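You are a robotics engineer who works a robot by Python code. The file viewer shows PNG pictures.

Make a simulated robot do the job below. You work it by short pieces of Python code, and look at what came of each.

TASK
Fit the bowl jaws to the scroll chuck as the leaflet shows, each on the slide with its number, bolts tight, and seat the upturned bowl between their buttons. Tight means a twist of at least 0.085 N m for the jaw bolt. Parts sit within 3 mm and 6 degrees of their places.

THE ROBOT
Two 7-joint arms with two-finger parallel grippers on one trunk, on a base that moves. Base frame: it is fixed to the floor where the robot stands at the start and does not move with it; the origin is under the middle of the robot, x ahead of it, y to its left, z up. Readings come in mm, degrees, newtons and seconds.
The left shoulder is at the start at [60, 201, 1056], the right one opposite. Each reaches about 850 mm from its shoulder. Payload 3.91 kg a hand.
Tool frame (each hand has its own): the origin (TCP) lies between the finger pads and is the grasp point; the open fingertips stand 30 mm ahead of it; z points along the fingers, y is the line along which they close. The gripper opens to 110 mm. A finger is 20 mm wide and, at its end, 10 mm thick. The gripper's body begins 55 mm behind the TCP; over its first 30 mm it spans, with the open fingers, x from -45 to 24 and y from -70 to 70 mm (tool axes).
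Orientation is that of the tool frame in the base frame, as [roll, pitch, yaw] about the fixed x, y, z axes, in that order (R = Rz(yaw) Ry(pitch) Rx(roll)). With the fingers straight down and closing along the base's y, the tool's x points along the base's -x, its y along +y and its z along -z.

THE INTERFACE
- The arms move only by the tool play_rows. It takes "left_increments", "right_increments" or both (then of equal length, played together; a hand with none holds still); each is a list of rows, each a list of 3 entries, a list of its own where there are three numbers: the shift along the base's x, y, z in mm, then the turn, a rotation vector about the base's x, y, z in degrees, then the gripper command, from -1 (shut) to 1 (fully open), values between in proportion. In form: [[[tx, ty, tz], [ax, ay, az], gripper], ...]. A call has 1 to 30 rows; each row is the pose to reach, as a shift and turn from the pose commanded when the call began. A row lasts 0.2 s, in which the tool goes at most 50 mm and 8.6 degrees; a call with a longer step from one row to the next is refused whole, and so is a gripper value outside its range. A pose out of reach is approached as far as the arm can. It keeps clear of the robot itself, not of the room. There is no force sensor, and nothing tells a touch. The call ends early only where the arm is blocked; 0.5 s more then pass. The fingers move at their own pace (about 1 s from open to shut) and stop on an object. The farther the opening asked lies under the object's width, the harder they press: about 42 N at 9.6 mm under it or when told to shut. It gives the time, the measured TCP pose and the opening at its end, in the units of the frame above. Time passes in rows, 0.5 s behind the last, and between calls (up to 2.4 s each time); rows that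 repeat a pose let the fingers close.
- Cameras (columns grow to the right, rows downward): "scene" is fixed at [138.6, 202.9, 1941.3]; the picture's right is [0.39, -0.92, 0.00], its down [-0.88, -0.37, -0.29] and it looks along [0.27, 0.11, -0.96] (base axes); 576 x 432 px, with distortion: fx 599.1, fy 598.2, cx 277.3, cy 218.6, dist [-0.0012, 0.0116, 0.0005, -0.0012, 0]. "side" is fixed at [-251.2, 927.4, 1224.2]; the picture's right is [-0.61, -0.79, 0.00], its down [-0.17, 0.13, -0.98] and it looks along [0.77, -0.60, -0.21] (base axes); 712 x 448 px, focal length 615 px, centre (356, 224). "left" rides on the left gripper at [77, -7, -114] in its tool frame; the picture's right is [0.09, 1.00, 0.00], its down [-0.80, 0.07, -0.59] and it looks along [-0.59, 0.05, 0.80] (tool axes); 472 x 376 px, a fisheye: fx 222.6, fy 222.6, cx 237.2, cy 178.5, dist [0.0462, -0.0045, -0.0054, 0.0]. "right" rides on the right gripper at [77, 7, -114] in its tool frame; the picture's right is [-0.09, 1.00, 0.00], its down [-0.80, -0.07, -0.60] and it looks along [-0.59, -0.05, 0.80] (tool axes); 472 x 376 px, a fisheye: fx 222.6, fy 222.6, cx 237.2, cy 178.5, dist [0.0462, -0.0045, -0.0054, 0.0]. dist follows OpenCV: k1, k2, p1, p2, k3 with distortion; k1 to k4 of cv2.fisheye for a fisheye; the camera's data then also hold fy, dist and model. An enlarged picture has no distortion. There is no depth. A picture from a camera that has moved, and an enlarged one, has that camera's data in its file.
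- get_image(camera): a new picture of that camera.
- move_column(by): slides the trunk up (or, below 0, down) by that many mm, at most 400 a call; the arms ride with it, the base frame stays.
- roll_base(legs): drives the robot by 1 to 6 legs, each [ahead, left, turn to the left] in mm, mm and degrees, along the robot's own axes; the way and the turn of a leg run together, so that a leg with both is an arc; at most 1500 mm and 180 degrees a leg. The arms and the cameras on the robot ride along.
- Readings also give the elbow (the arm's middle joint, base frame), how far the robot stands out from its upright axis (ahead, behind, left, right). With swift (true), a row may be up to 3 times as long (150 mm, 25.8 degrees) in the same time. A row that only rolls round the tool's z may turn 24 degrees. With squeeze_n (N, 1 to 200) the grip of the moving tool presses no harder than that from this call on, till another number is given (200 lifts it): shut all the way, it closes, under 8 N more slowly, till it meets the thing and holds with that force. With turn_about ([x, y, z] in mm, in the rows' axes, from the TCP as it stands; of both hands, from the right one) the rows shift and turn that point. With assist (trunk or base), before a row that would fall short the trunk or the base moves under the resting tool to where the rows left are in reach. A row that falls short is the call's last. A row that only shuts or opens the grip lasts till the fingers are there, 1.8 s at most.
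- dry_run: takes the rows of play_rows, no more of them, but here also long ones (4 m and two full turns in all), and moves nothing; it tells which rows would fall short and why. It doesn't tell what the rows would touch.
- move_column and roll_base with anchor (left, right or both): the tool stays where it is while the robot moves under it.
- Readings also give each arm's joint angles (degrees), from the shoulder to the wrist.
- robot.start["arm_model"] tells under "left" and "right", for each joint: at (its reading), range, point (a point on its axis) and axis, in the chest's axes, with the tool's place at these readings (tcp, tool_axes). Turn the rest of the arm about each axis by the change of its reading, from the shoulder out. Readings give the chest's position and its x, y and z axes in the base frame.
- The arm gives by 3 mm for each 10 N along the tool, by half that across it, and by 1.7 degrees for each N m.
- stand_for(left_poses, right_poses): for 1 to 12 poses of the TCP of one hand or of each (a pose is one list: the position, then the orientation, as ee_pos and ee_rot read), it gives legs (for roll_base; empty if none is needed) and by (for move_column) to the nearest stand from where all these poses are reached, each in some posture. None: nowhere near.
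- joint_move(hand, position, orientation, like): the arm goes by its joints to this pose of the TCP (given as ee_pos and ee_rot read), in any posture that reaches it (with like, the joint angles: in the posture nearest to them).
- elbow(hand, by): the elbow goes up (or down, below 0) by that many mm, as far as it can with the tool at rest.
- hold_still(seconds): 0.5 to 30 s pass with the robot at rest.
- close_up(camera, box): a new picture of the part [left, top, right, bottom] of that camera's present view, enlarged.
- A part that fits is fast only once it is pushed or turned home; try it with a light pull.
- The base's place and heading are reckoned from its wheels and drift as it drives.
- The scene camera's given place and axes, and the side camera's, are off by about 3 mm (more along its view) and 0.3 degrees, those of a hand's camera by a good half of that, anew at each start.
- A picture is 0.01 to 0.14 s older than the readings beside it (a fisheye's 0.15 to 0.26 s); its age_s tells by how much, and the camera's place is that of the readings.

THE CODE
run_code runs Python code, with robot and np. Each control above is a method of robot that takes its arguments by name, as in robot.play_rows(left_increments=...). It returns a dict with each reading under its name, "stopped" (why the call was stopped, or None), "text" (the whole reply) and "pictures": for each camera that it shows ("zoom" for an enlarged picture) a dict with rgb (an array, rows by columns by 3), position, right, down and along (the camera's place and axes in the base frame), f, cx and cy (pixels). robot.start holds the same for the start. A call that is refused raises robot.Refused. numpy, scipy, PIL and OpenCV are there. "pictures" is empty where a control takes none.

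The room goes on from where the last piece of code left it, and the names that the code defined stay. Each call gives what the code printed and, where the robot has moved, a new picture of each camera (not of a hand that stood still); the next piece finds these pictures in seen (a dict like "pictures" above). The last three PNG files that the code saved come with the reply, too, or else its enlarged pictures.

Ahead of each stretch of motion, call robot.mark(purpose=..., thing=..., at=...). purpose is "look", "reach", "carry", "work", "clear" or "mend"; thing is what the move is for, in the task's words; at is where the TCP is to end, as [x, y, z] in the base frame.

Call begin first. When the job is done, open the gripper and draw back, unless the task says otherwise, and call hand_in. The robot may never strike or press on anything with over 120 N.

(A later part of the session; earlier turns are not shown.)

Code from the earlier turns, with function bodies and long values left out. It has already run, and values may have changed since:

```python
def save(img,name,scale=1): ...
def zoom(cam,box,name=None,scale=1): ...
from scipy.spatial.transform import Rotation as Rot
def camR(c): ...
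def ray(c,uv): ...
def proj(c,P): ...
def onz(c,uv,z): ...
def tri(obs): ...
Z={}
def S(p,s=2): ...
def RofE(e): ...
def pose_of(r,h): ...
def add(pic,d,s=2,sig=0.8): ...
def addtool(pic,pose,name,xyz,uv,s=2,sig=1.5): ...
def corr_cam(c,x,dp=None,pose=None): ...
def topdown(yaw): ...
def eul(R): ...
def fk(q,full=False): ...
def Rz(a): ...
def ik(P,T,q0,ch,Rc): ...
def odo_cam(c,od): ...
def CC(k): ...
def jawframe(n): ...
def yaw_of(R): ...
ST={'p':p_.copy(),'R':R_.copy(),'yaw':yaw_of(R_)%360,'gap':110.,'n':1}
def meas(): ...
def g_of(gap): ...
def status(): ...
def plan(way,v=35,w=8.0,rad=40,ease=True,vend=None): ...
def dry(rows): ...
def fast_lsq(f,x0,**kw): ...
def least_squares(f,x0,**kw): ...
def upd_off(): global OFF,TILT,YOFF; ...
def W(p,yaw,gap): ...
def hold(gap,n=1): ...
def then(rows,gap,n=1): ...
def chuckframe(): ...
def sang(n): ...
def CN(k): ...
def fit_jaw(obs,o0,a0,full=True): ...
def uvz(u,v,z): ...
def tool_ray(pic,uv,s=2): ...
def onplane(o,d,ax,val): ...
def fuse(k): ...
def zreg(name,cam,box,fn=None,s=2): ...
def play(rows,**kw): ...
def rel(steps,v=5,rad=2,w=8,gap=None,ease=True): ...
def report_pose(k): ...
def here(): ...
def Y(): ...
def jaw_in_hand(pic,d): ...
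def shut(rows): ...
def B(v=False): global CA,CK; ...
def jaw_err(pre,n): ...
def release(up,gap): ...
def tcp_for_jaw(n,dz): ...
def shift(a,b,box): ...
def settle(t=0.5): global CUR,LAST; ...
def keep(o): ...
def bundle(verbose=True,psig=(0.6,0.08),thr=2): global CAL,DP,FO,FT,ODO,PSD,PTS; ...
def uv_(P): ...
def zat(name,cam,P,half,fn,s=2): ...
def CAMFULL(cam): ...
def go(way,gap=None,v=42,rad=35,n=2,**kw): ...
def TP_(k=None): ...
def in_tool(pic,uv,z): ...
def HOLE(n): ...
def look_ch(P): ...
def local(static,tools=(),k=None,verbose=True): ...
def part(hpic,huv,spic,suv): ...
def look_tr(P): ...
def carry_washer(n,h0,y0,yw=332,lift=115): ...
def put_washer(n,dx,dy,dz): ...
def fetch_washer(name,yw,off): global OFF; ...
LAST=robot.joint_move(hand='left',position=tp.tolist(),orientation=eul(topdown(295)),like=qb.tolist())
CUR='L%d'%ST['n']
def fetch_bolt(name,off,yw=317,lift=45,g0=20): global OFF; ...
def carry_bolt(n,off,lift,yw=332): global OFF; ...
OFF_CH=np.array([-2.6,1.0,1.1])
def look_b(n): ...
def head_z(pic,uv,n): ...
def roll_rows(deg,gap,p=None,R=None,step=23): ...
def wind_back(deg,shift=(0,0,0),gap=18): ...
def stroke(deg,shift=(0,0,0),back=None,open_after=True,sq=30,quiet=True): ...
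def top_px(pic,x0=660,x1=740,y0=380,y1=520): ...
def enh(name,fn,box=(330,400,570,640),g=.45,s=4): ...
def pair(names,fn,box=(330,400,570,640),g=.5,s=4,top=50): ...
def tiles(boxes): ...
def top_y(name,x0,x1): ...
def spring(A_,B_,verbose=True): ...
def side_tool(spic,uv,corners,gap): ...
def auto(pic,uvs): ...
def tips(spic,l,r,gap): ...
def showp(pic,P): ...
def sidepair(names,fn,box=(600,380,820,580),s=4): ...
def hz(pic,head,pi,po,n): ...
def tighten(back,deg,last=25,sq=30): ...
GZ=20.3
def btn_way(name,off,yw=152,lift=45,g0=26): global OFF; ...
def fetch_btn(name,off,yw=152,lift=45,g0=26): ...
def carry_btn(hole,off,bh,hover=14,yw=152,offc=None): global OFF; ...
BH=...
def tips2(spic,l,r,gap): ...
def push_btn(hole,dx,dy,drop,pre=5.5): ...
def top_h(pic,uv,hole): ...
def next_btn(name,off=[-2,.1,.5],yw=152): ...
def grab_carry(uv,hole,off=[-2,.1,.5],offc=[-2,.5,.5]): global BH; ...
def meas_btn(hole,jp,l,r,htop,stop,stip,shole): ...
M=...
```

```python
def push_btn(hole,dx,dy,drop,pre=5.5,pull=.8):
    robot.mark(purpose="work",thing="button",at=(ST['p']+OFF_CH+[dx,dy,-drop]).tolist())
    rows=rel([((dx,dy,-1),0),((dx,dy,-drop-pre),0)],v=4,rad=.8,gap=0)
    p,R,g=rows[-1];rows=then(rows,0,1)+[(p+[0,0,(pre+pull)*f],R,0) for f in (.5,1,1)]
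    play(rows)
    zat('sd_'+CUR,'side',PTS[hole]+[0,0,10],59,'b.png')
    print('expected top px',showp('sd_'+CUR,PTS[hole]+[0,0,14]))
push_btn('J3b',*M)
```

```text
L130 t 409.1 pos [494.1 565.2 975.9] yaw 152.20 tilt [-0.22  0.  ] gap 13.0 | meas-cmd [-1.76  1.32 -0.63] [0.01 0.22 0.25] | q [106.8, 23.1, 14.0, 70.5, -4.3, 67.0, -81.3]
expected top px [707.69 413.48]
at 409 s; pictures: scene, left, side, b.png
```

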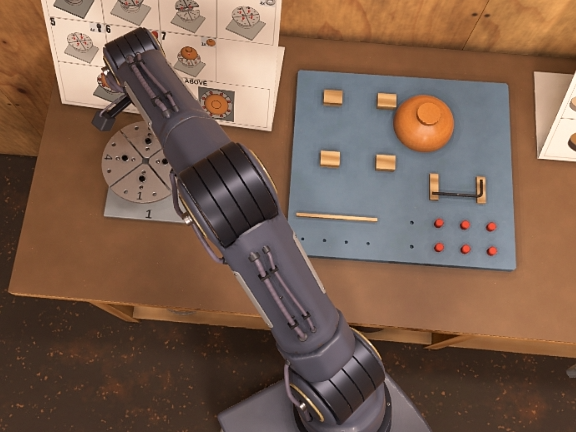

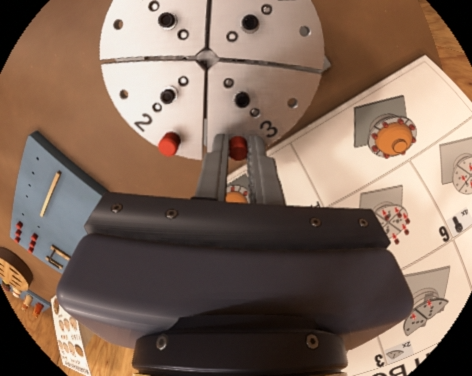

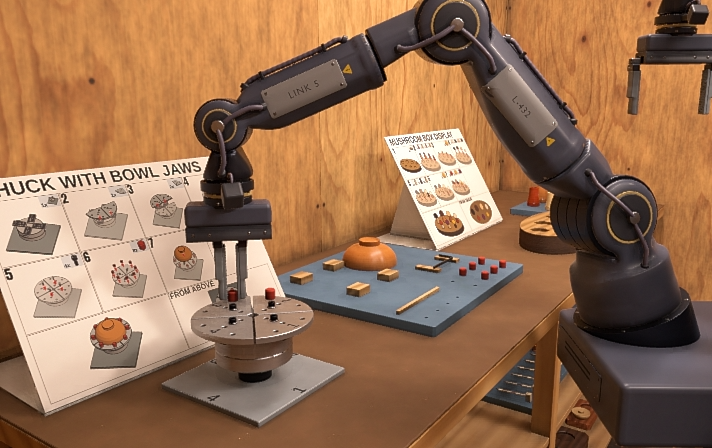

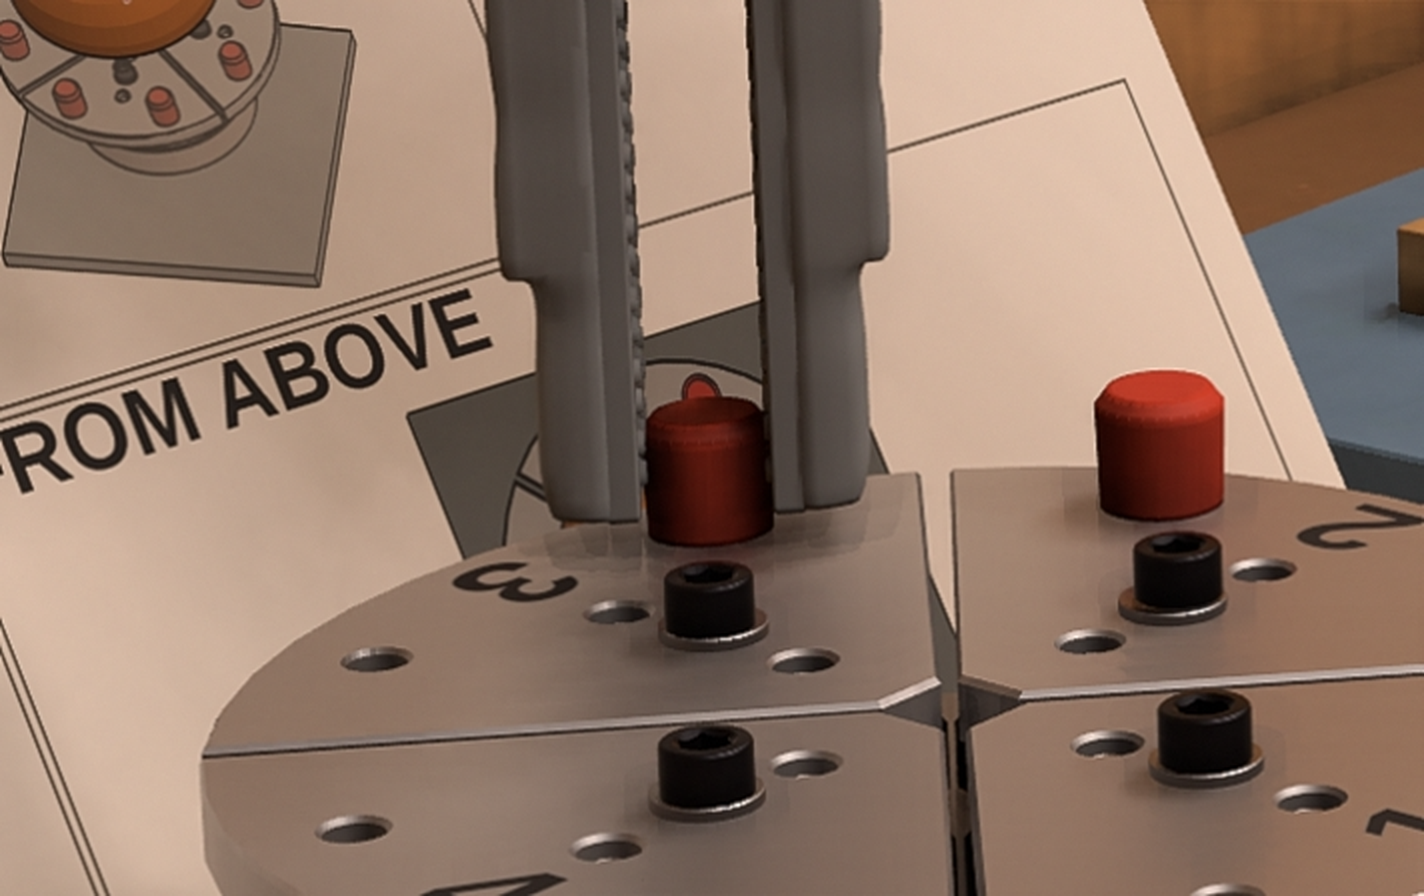

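```python
def btn_fit(pic,hole,show=None):
    "rows of the button's lowest and highest outline in the side picture against those of a seated one"
    im=np.asarray(Z[pic]['rgb'],np.float32);c=CC(pic);H=PTS[hole]
    a=np.radians(np.arange(0,360,3));ring=lambda r,z:H+np.c_[r*np.cos(a),r*np.sin(a),np.full(len(a),z)]
    pb=proj(c,ring(7.5,0));pt=proj(c,ring(6.1,14))
    red=(im[...,0]-im[...,1])/(im[...,0]+im[...,1]+8)
    out=[]
    for (x,y),sg in((pb[pb[:,1].argmax()],1),(pt[pt[:,1].argmin()],-1)):
        x=int(round(x));y0=int(round(y));col=im[y0-6:y0+7,x-3:x+4,1].mean(1)
        out.append((round(y-(y0-6),2),col.round(0)))
    for o in out: print(hole,o)
btn_fit('sd_'+CUR,'J3b');btn_fit('sd_'+CUR,'J2a');btn_fit('sd_L124','J2a')
sidepair(['sd_'+CUR],'c.png',box=(600,350,1260,600),s=4)
```

```text
J3b (np.float64(5.9), array([18., 11.,  2., 13., 37., 45., 43., 45., 44., 48., 42., 22., 18.], dtype=float32))
J3b (np.float64(6.07), array([77., 75., 66., 64., 63., 62., 29., 12., 14., 14., 15., 15., 15.], dtype=float32))
J2a (np.float64(6.22), array([18., 18., 19., 13.,  2., 13., 47., 67., 67., 73., 74., 71., 54.], dtype=float32))
J2a (np.float64(6.4), array([191., 191., 192., 192., 193., 196., 194.,  95.,  56.,  61.,  60.,  61.,  61.], dtype=float32))
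J2a (np.float64(6.32), array([15., 14., 16., 11.,  2.,  3., 33., 52., 48., 47., 49., 45., 37.], dtype=float32))
J2a (np.float64(6.5), array([181., 181., 181., 181., 180., 187., 200.,  85.,  11.,  17.,  18.,  17.,  17.], dtype=float32))
at 409 s; pictures: c.png
```

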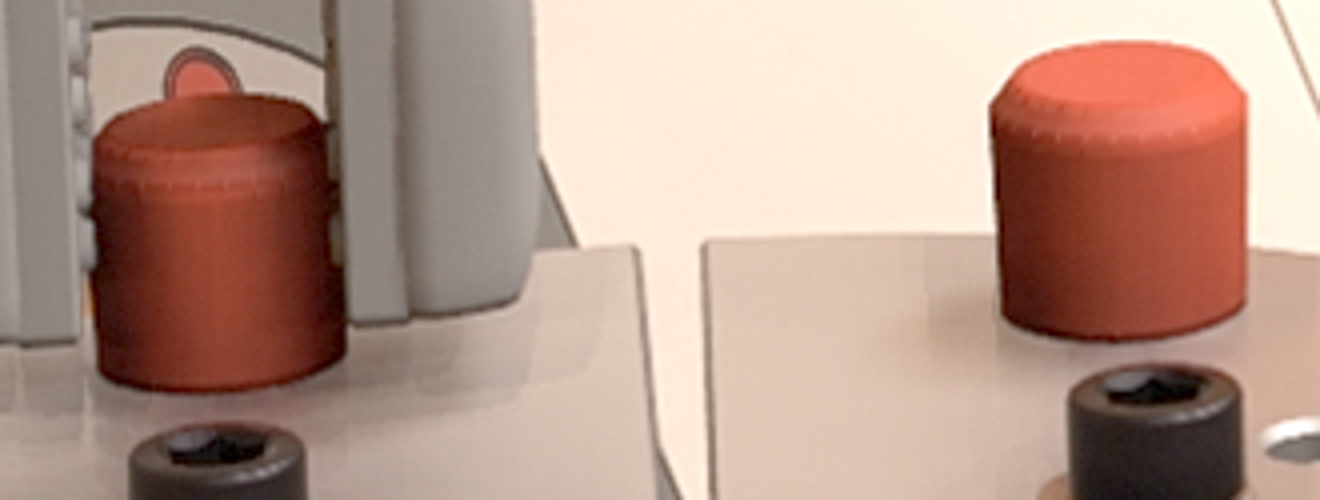

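```python
prev=CUR
robot.mark(purpose="clear",thing="button",at=(ST['p']+OFF_CH).tolist())
play(hold(26,1))
zat('sd_'+CUR,'side',PTS['J3b']+[0,0,10],59,None)
btn_fit('sd_'+CUR,'J3b')
sidepair(['sd_'+prev,'sd_'+CUR],'c.png',box=(560,350,880,600),s=4)
```

```text
L131 t 410.5 pos [494.7 564.6 975.9] yaw 152.20 tilt [-0.22  0.  ] gap 26.2 | meas-cmd [-1.16  0.72 -0.63] [0.01 0.22 0.25] | q [106.7, 23.0, 14.0, 70.6, -4.3, 67.0, -81.2]
J3b (np.float64(5.9), array([18., 10.,  1., 13., 38., 47., 46., 48., 49., 53., 47., 26., 18.], dtype=float32))
J3b (np.float64(6.07), array([78., 75., 66., 65., 60., 54., 47., 41., 39., 37., 35., 34., 33.], dtype=float32))
at 411 s; pictures: scene, left, side, c.png
```

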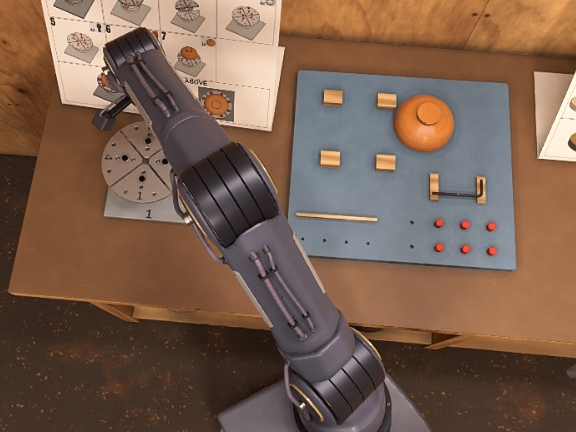

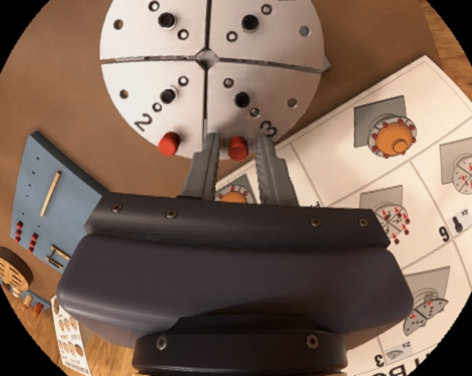

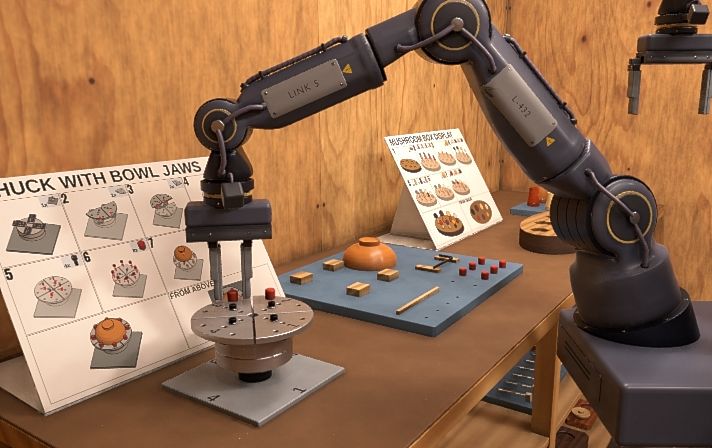

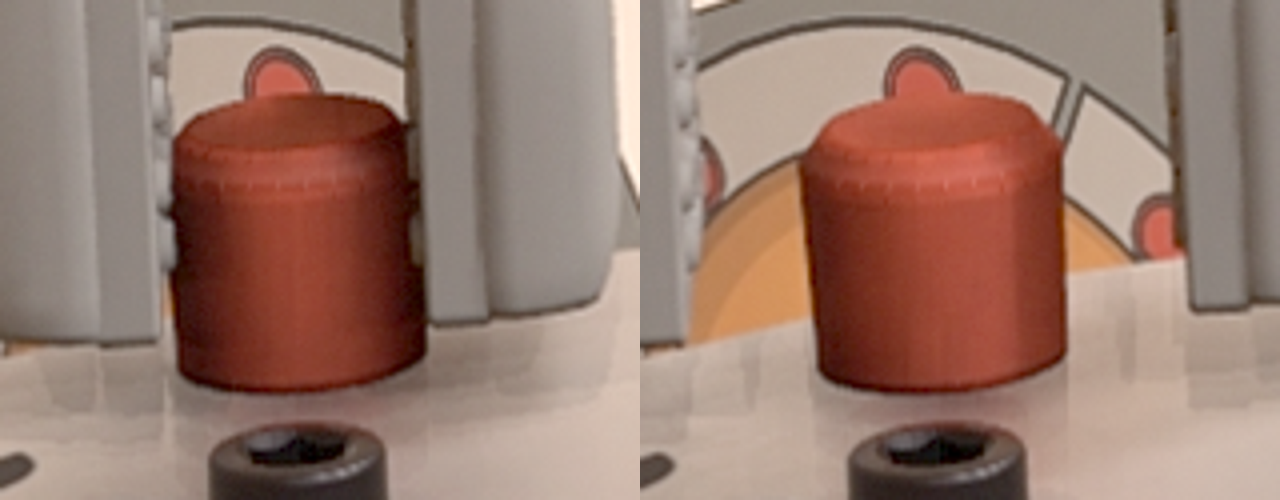

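```python
def can(name,off=[-1.7,.1,.5],yw=152):
    G,way=btn_way(name,off,yw,50,26)
    rows=plan([W(*w) for w in way],v=45,rad=35)
    inc=[[(p-ST['p']).tolist(),np.degrees(Rot.from_matrix(R@ST['R'].T).as_rotvec()).tolist(),g_of(g)] for p,R,g in rows]
    t=robot.dry_run(left_increments=inc)['text'];print(name,t);return 'every row' in t
for n in ['k3','k4','k6','k7','k8']: can(n)
if can('k2'): fetch_btn('k2',[-1.7,.1,.5],152,50,26)
```

```text
k3 every row is in reach
k4 every row is in reach
k6 every row is in reach
k7 every row is in reach
k8 every row is in reach
k2 every row is in reach
L132 t 414.6 pos [540.6  42.  901.3] yaw 152.20 tilt [-0.22  0.  ] gap 26.2 | meas-cmd [-2.39  0.22 -0.07] [0.01 0.22 0.25] | q [57.6, 26.4, 45.7, 114.5, -50.3, 52.8, 30.5]
at 415 s; pictures: scene, left, side, a.png, b.png
```

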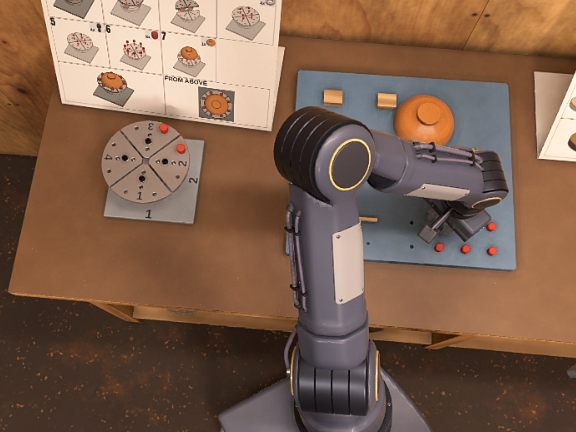

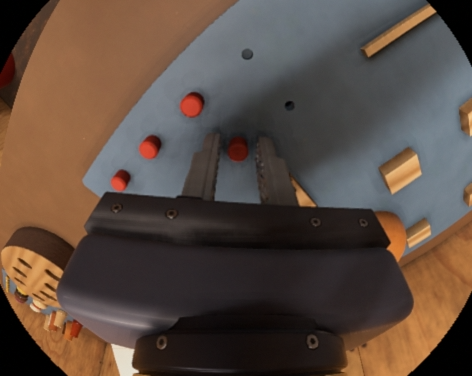

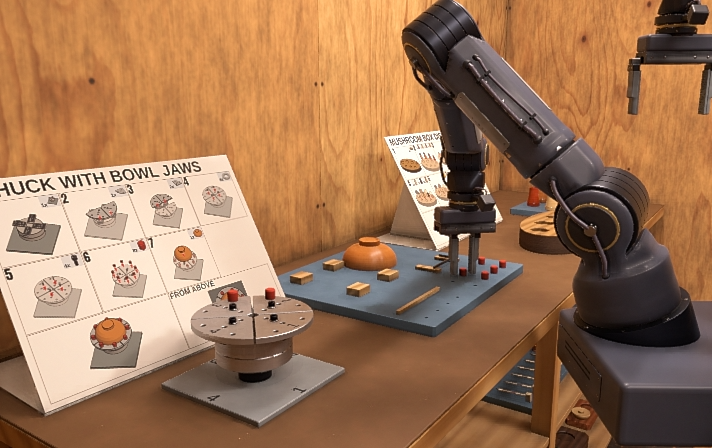

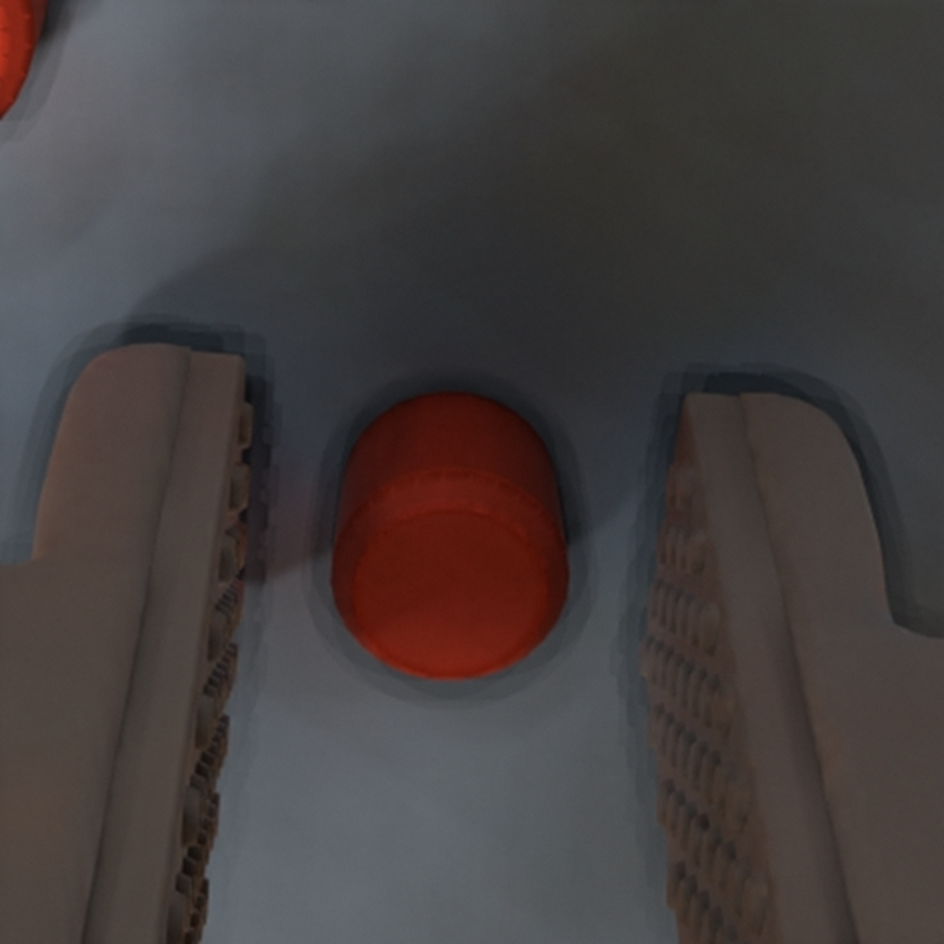

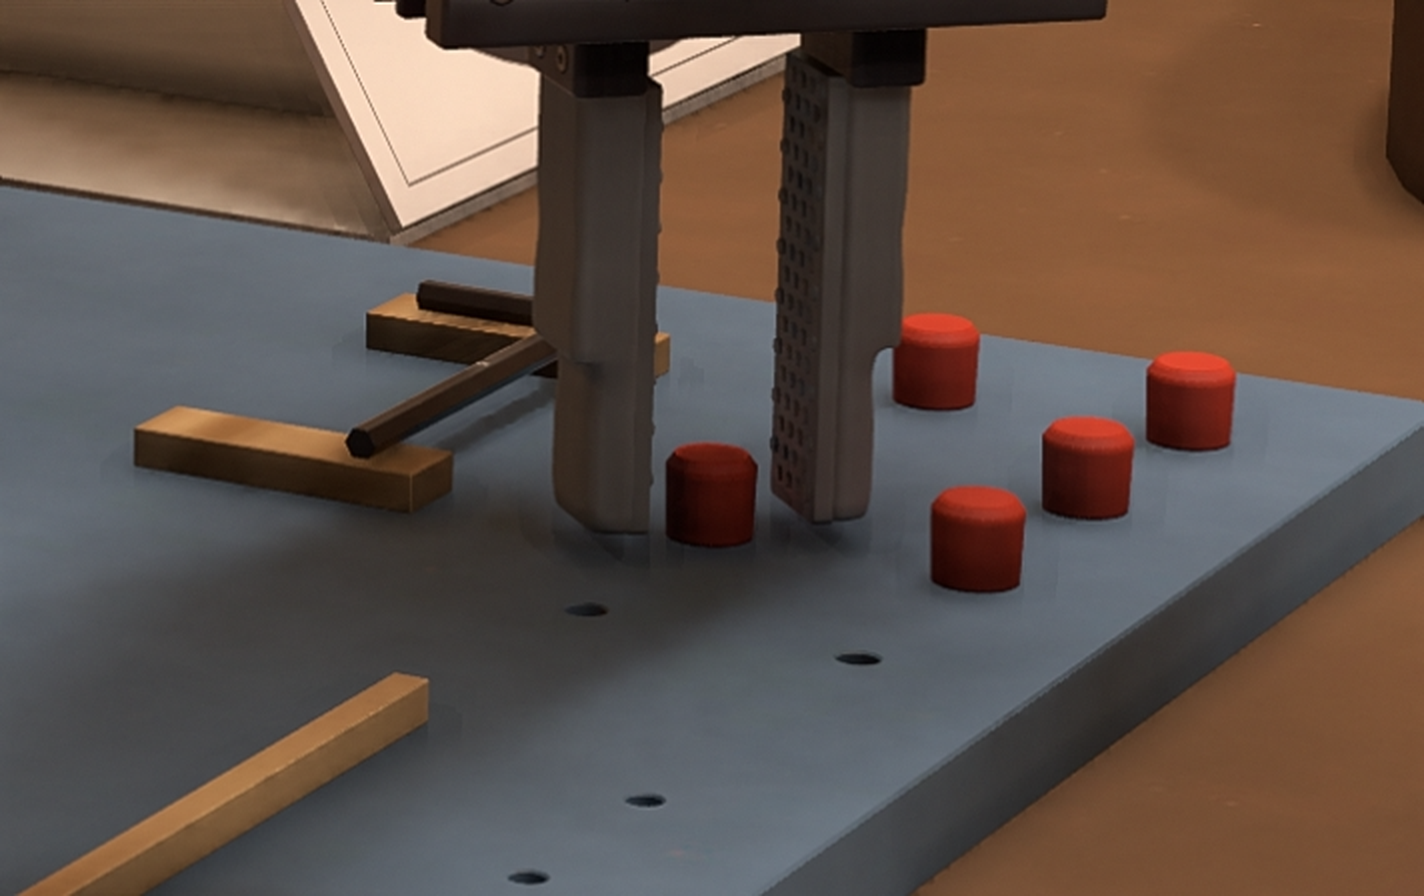

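```python
def grab_carry(uv,hole,off=[-1.7,.1,.5],offc=[-2,.7,.5]):
    global BH
    b=in_tool(CUR+'_w',uv,GZ);print(b)
    if abs(b[1])>.8 or abs(b[0])>.7:
        d=ST['R']@[b[0],b[1],0];play(then(rel([(d,0)],ease=False),0,1),squeeze_n=35)
    else: play(hold(0,1),squeeze_n=35)
    if 12<LAST['left_finger_gap']<15:
        BH=np.array([0,0,GZ]);carry_btn(hole,off,BH,hover=11,offc=offc)
grab_carry((450,592),'J2b')
```

```text
[-0.43 -0.21 20.3 ]
L133 t 416.6 pos [540.5  41.9 901.6] yaw 152.20 tilt [-0.18  0.09] gap 13.4 | meas-cmd [-2.49  0.12  0.23] [0.09 0.18 0.25] | q [57.4, 26.3, 45.6, 114.5, -50.3, 52.9, 30.6]
L134 t 421.1 pos [421.5 505.5 987.4] yaw 152.10 tilt [-0.09  0.05] gap 13.4 | meas-cmd [-2.21  1.49  0.95] [0.05 0.09 0.15] | q [98.2, 8.4, -4.5, 92.9, 5.7, 59.2, -92.1]
at 421 s; pictures: scene, left, side, a.png, b.png, c.png
```

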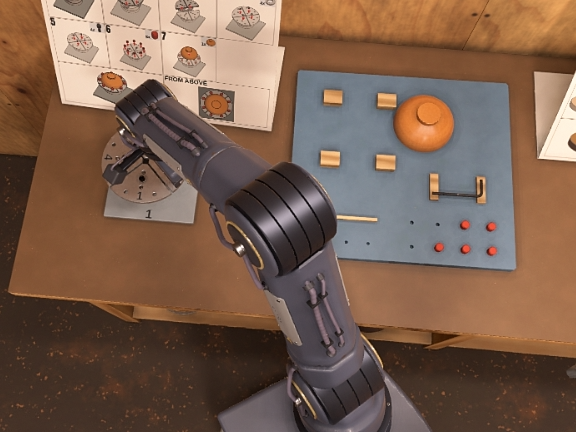

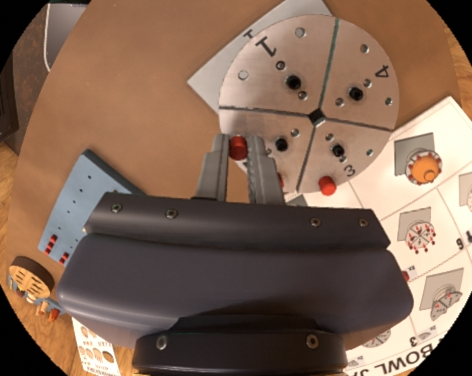

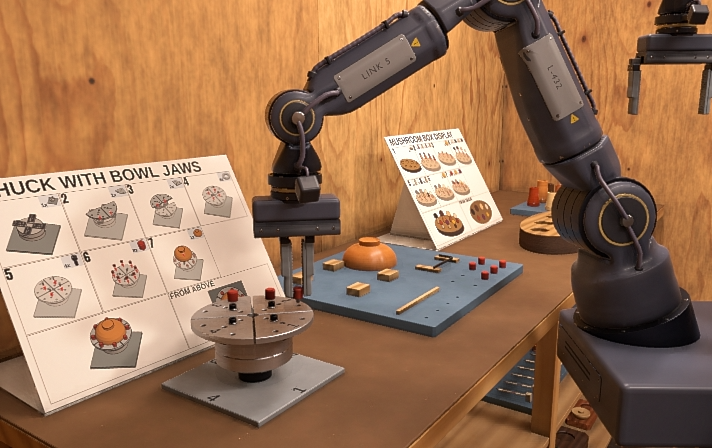

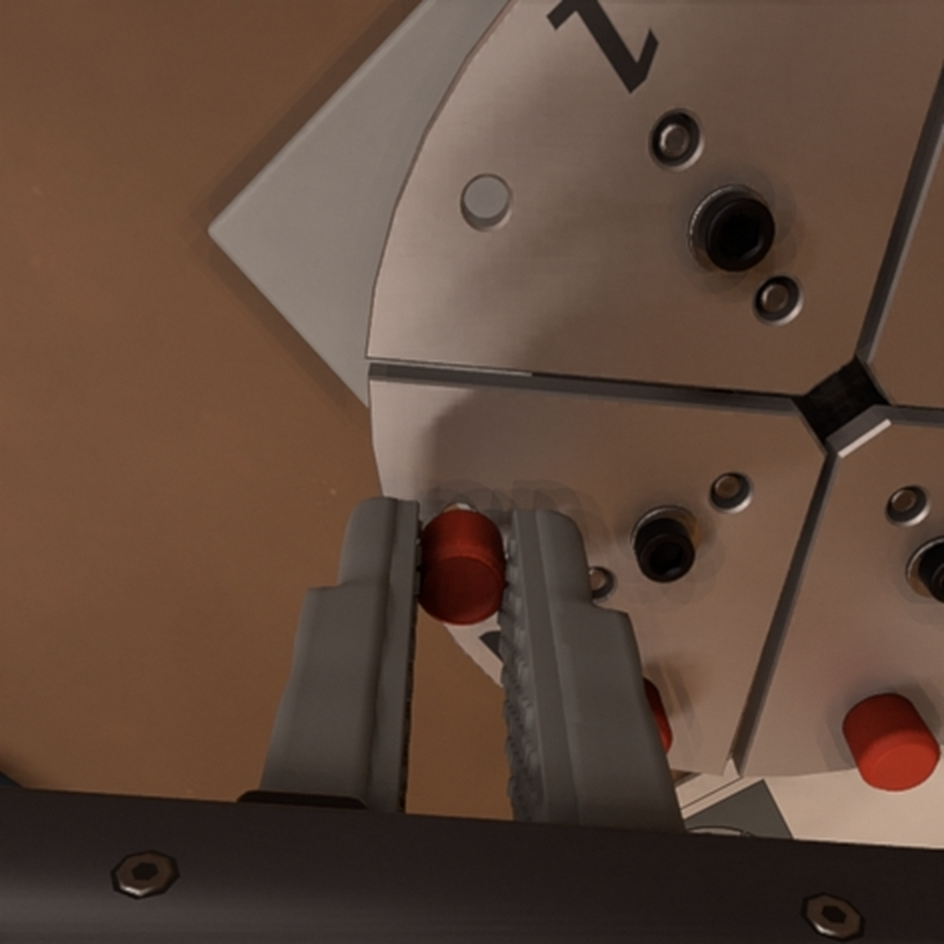

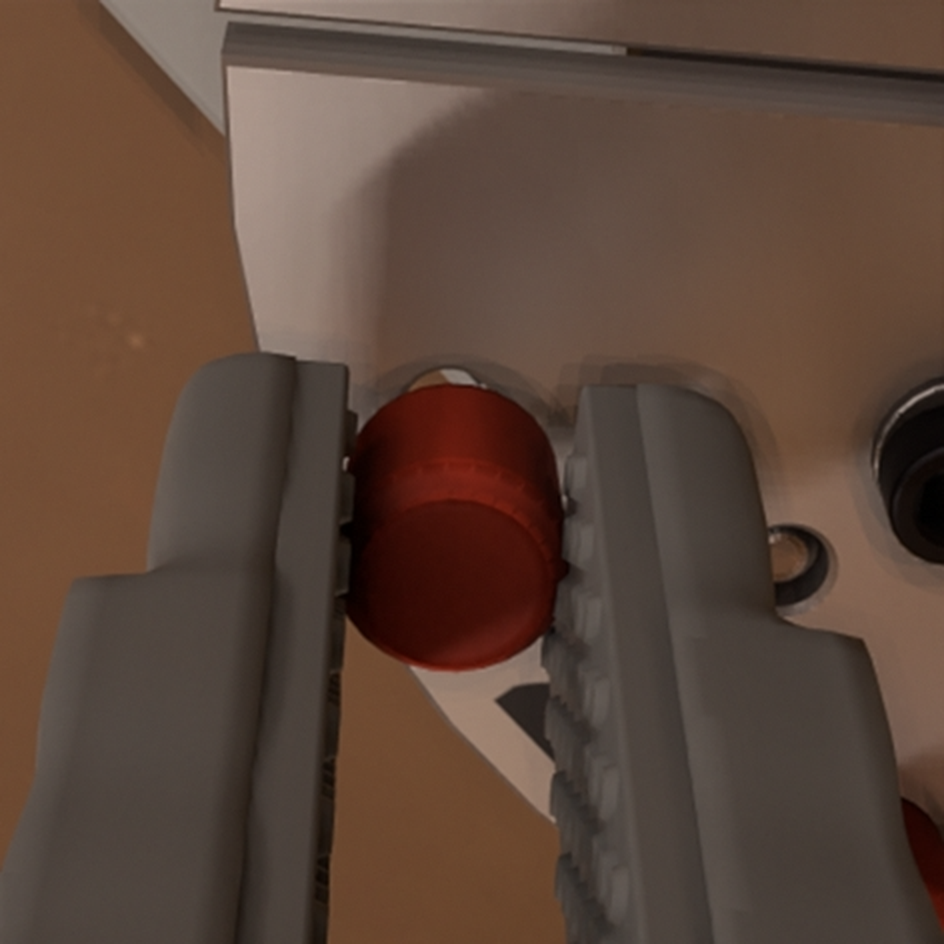

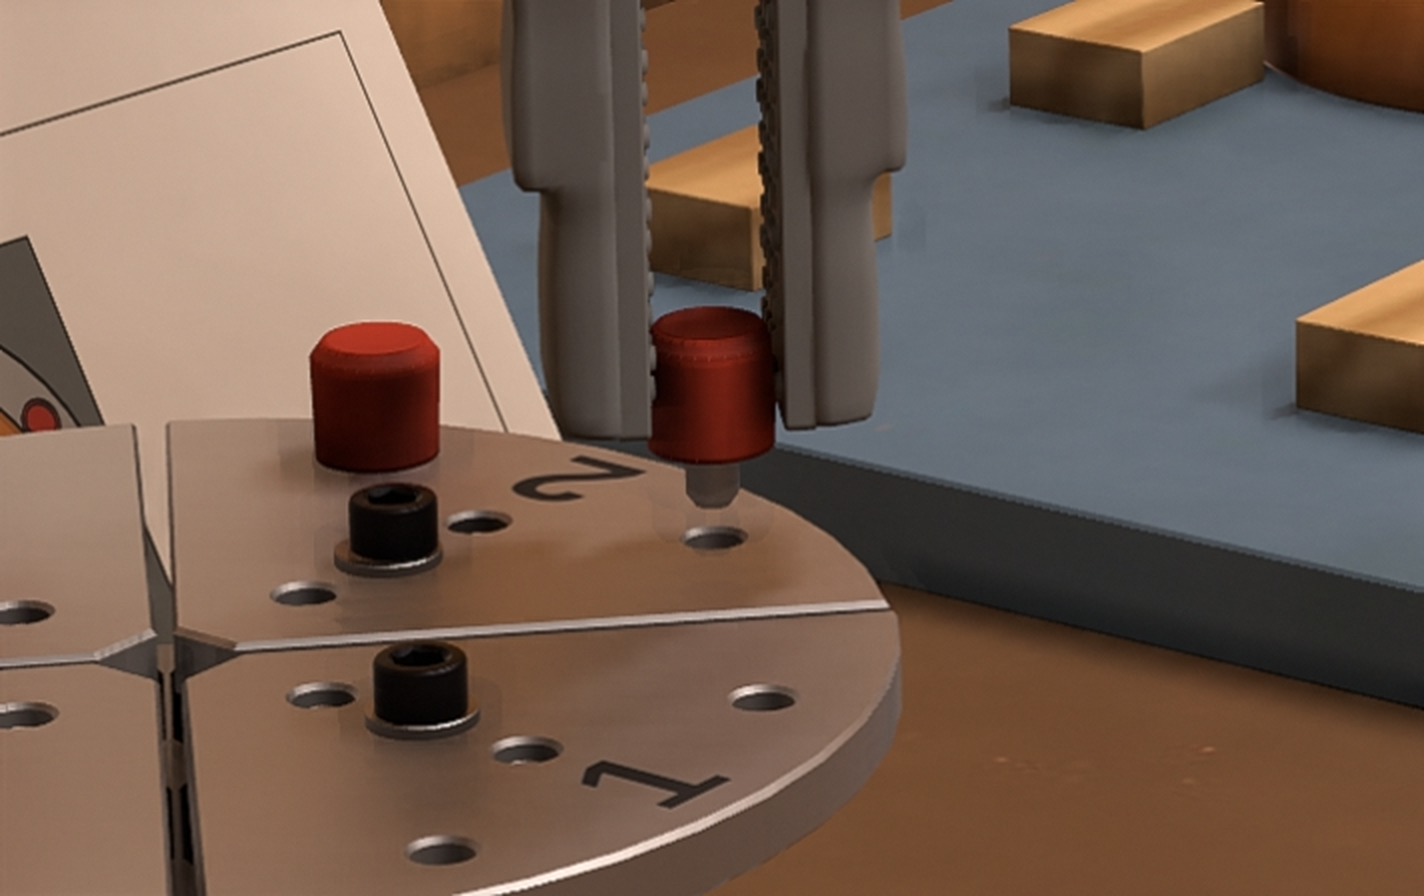

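```python
M=meas_btn('J2b',[(486,202),(676,139),(778,300),(731,492),(908,505)],(648,439),(785,429),(452,583),(712,322),(712,502),(714,538))
if np.hypot(M[0],M[1])<2 and 9<M[2]<13:
    push_btn('J2b',*M); btn_fit('sd_'+CUR,'J2b')
```

```text
['J1a', 'J1o', 'J1i', 'J2i', 'J3i']
pose fit max px 0.7455571835972137 [-0.36 -0.03 -0.26 -0.03  0.03 -0.05]
L134 true [421.17 505.3  986.96] true-cmd [-2.54  1.29  0.51] true-ee [-0.33 -0.2  -0.44]
part [420.63 505.22 966.95] miss [0.14, 0.14] in tool [ 0.42 -0.3  20.  ]
tip px [715.31 501.9 ] (712, 502) hole px [714.46 536.63] (714, 538) straight [-1.13  0.5   4.5 ] -> tip-hole [-0.93  0.75  4.5 ] drop 11.45
L135 t 423.7 pos [421.2 505.3 975.9] yaw 152.10 tilt [-0.09  0.05] gap 13.4 | meas-cmd [-3.44  2.04  0.1 ] [0.05 0.09 0.15] | q [97.8, 9.4, -4.6, 93.7, 5.7, 57.3, -92.0]
expected top px [711.63 417.31]
J2b (np.float64(5.55), array([16., 16., 15.,  7.,  2., 28., 52., 54., 52., 52., 52., 53., 54.], dtype=float32))
J2b (np.float64(5.6), array([107., 107., 107., 108., 109., 112.,  81.,  34.,  17.,  20.,  20.,  20.,  19.], dtype=float32))
at 424 s; pictures: scene, left, side, b.png
```

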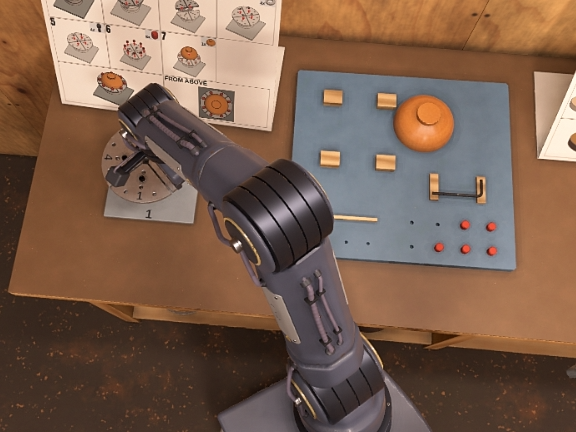

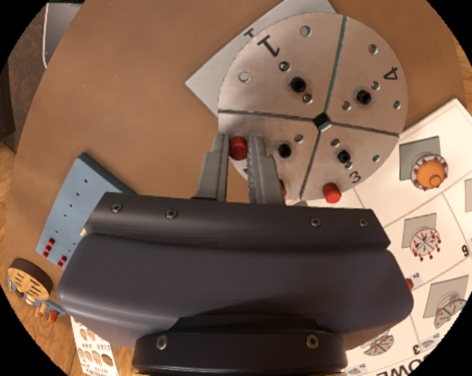

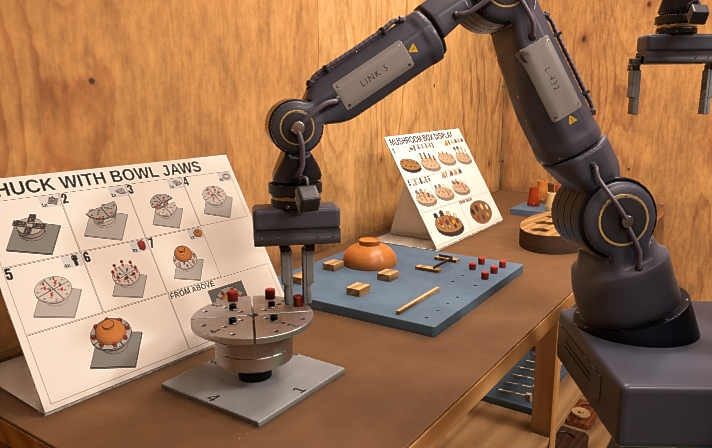

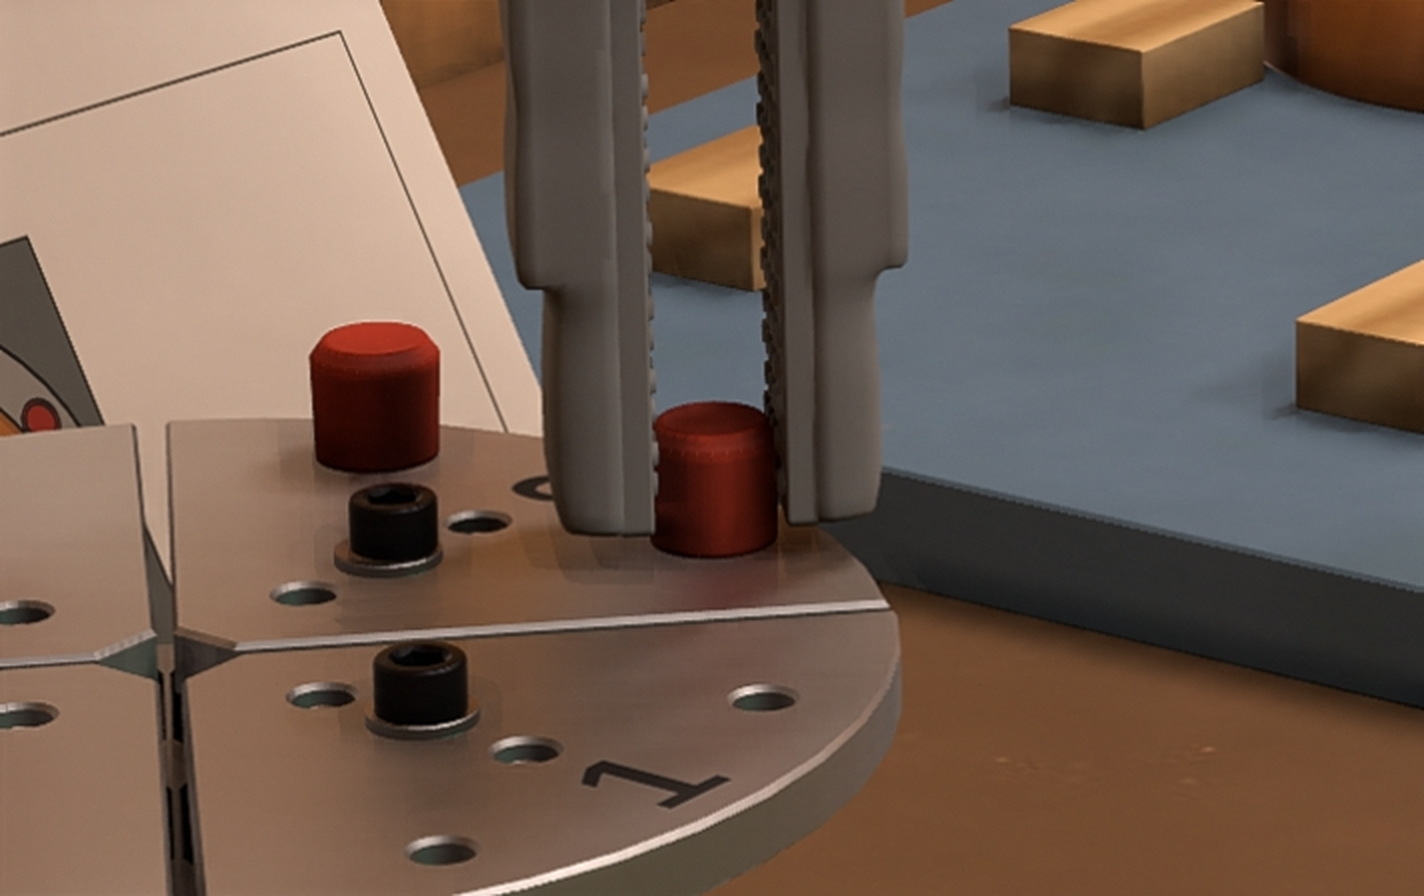

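```python
def nxt(hole,name,off=[-1.7,.1,.5]):
    prev=CUR
    if name and not can(name,off): return
    robot.mark(purpose="clear",thing="button",at=(ST['p']+OFF_CH).tolist())
    play(hold(26,1),quiet=True)
    zat('sd_'+CUR,'side',PTS[hole]+[0,0,10],59,None);btn_fit('sd_'+CUR,hole)
    sidepair(['sd_'+prev,'sd_'+CUR],'c.png',box=(520,370,900,590),s=3)
    if name:
        G,way=btn_way(name,off,152,50,26)
        robot.mark(purpose="reach",thing="button",at=G.tolist())
        go(way,v=45,n=3)
        zreg(CUR+'_w','left',[200,105,280,185],'a.png')
nxt('J2b','k6')
```

```text
k6 every row is in reach
J2b (np.float64(5.55), array([18., 19., 16.,  6.,  3., 32., 55., 52., 51., 50., 50., 52., 53.], dtype=float32))
J2b (np.float64(5.6), array([107., 108., 107., 107., 109., 107.,  77.,  49.,  42.,  41.,  40.,  39.,  37.], dtype=float32))
L137 t 428.6 pos [497.4  27.4 901.2] yaw 152.00 tilt [-0.14 -0.04] gap 26.6 | meas-cmd [-2.09  0.04 -0.13] [-0.04  0.14  0.05] | q [60.5, 26.6, 54.2, 122.2, -55.2, 53.1, 41.6]
at 429 s; pictures: scene, left, side, c.png, a.png
```

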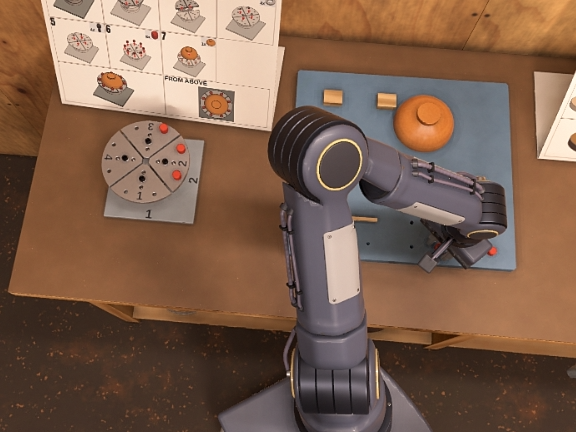

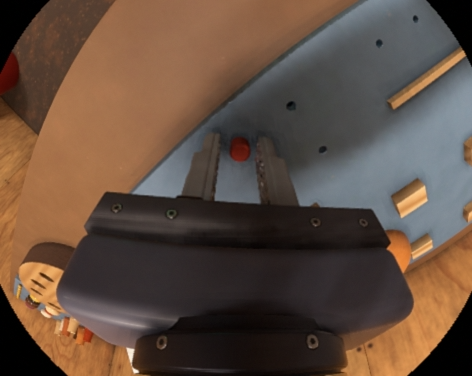

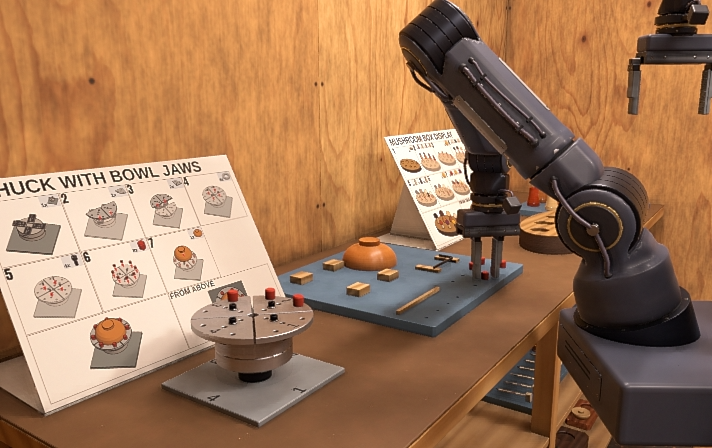

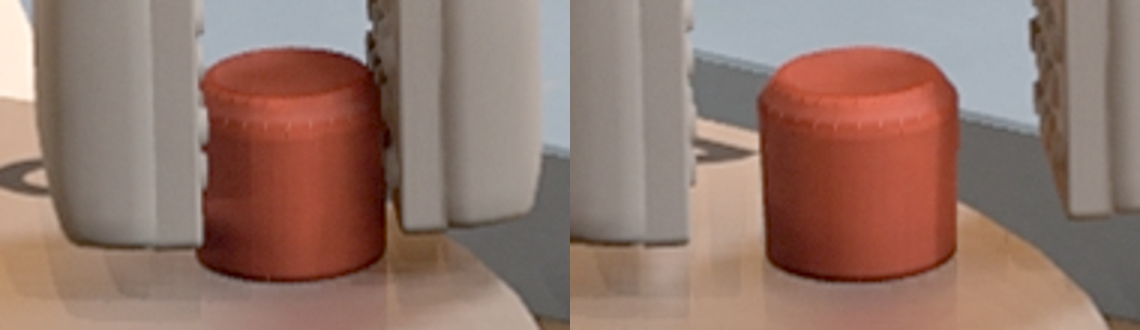

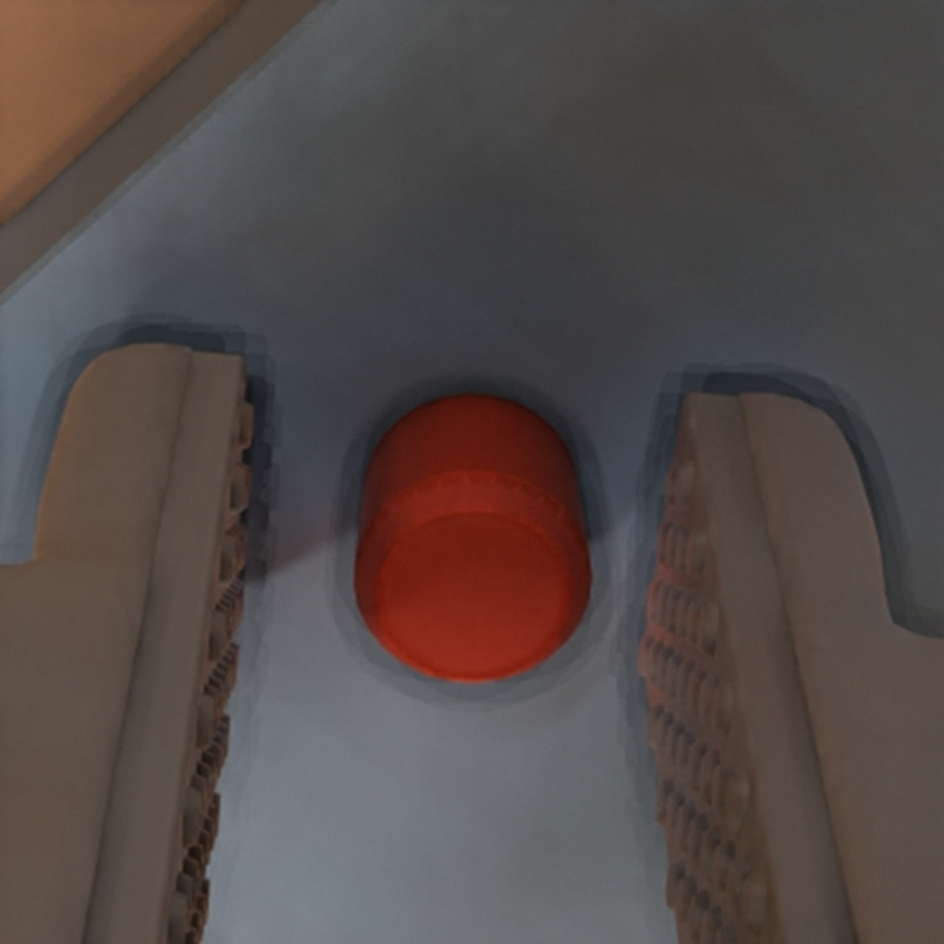

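```python
grab_carry((473,595),'J3a',offc=[-2.2,1.0,.5])
```

```text
[-0.52  1.24 20.3 ]
L138 t 430.4 pos [497.3  27.  901.5] yaw 152.00 tilt [-0.27 -0.08] gap 13.0 | meas-cmd [-3.23 -1.21  0.17] [-0.08  0.27  0.05] | q [61.7, 27.1, 55.4, 122.1, -55.6, 53.6, 41.7]
L139 t 435.7 pos [478.9 612.3 986.3] yaw 152.10 tilt [-0.05 -0.09] gap 13.0 | meas-cmd [-1.52  0.27 -0.1 ] [-0.09  0.05  0.15] | q [108.0, 27.9, 9.8, 59.6, -1.1, 73.0, -87.6]
at 436 s; pictures: scene, left, side, a.png, b.png, c.png
```

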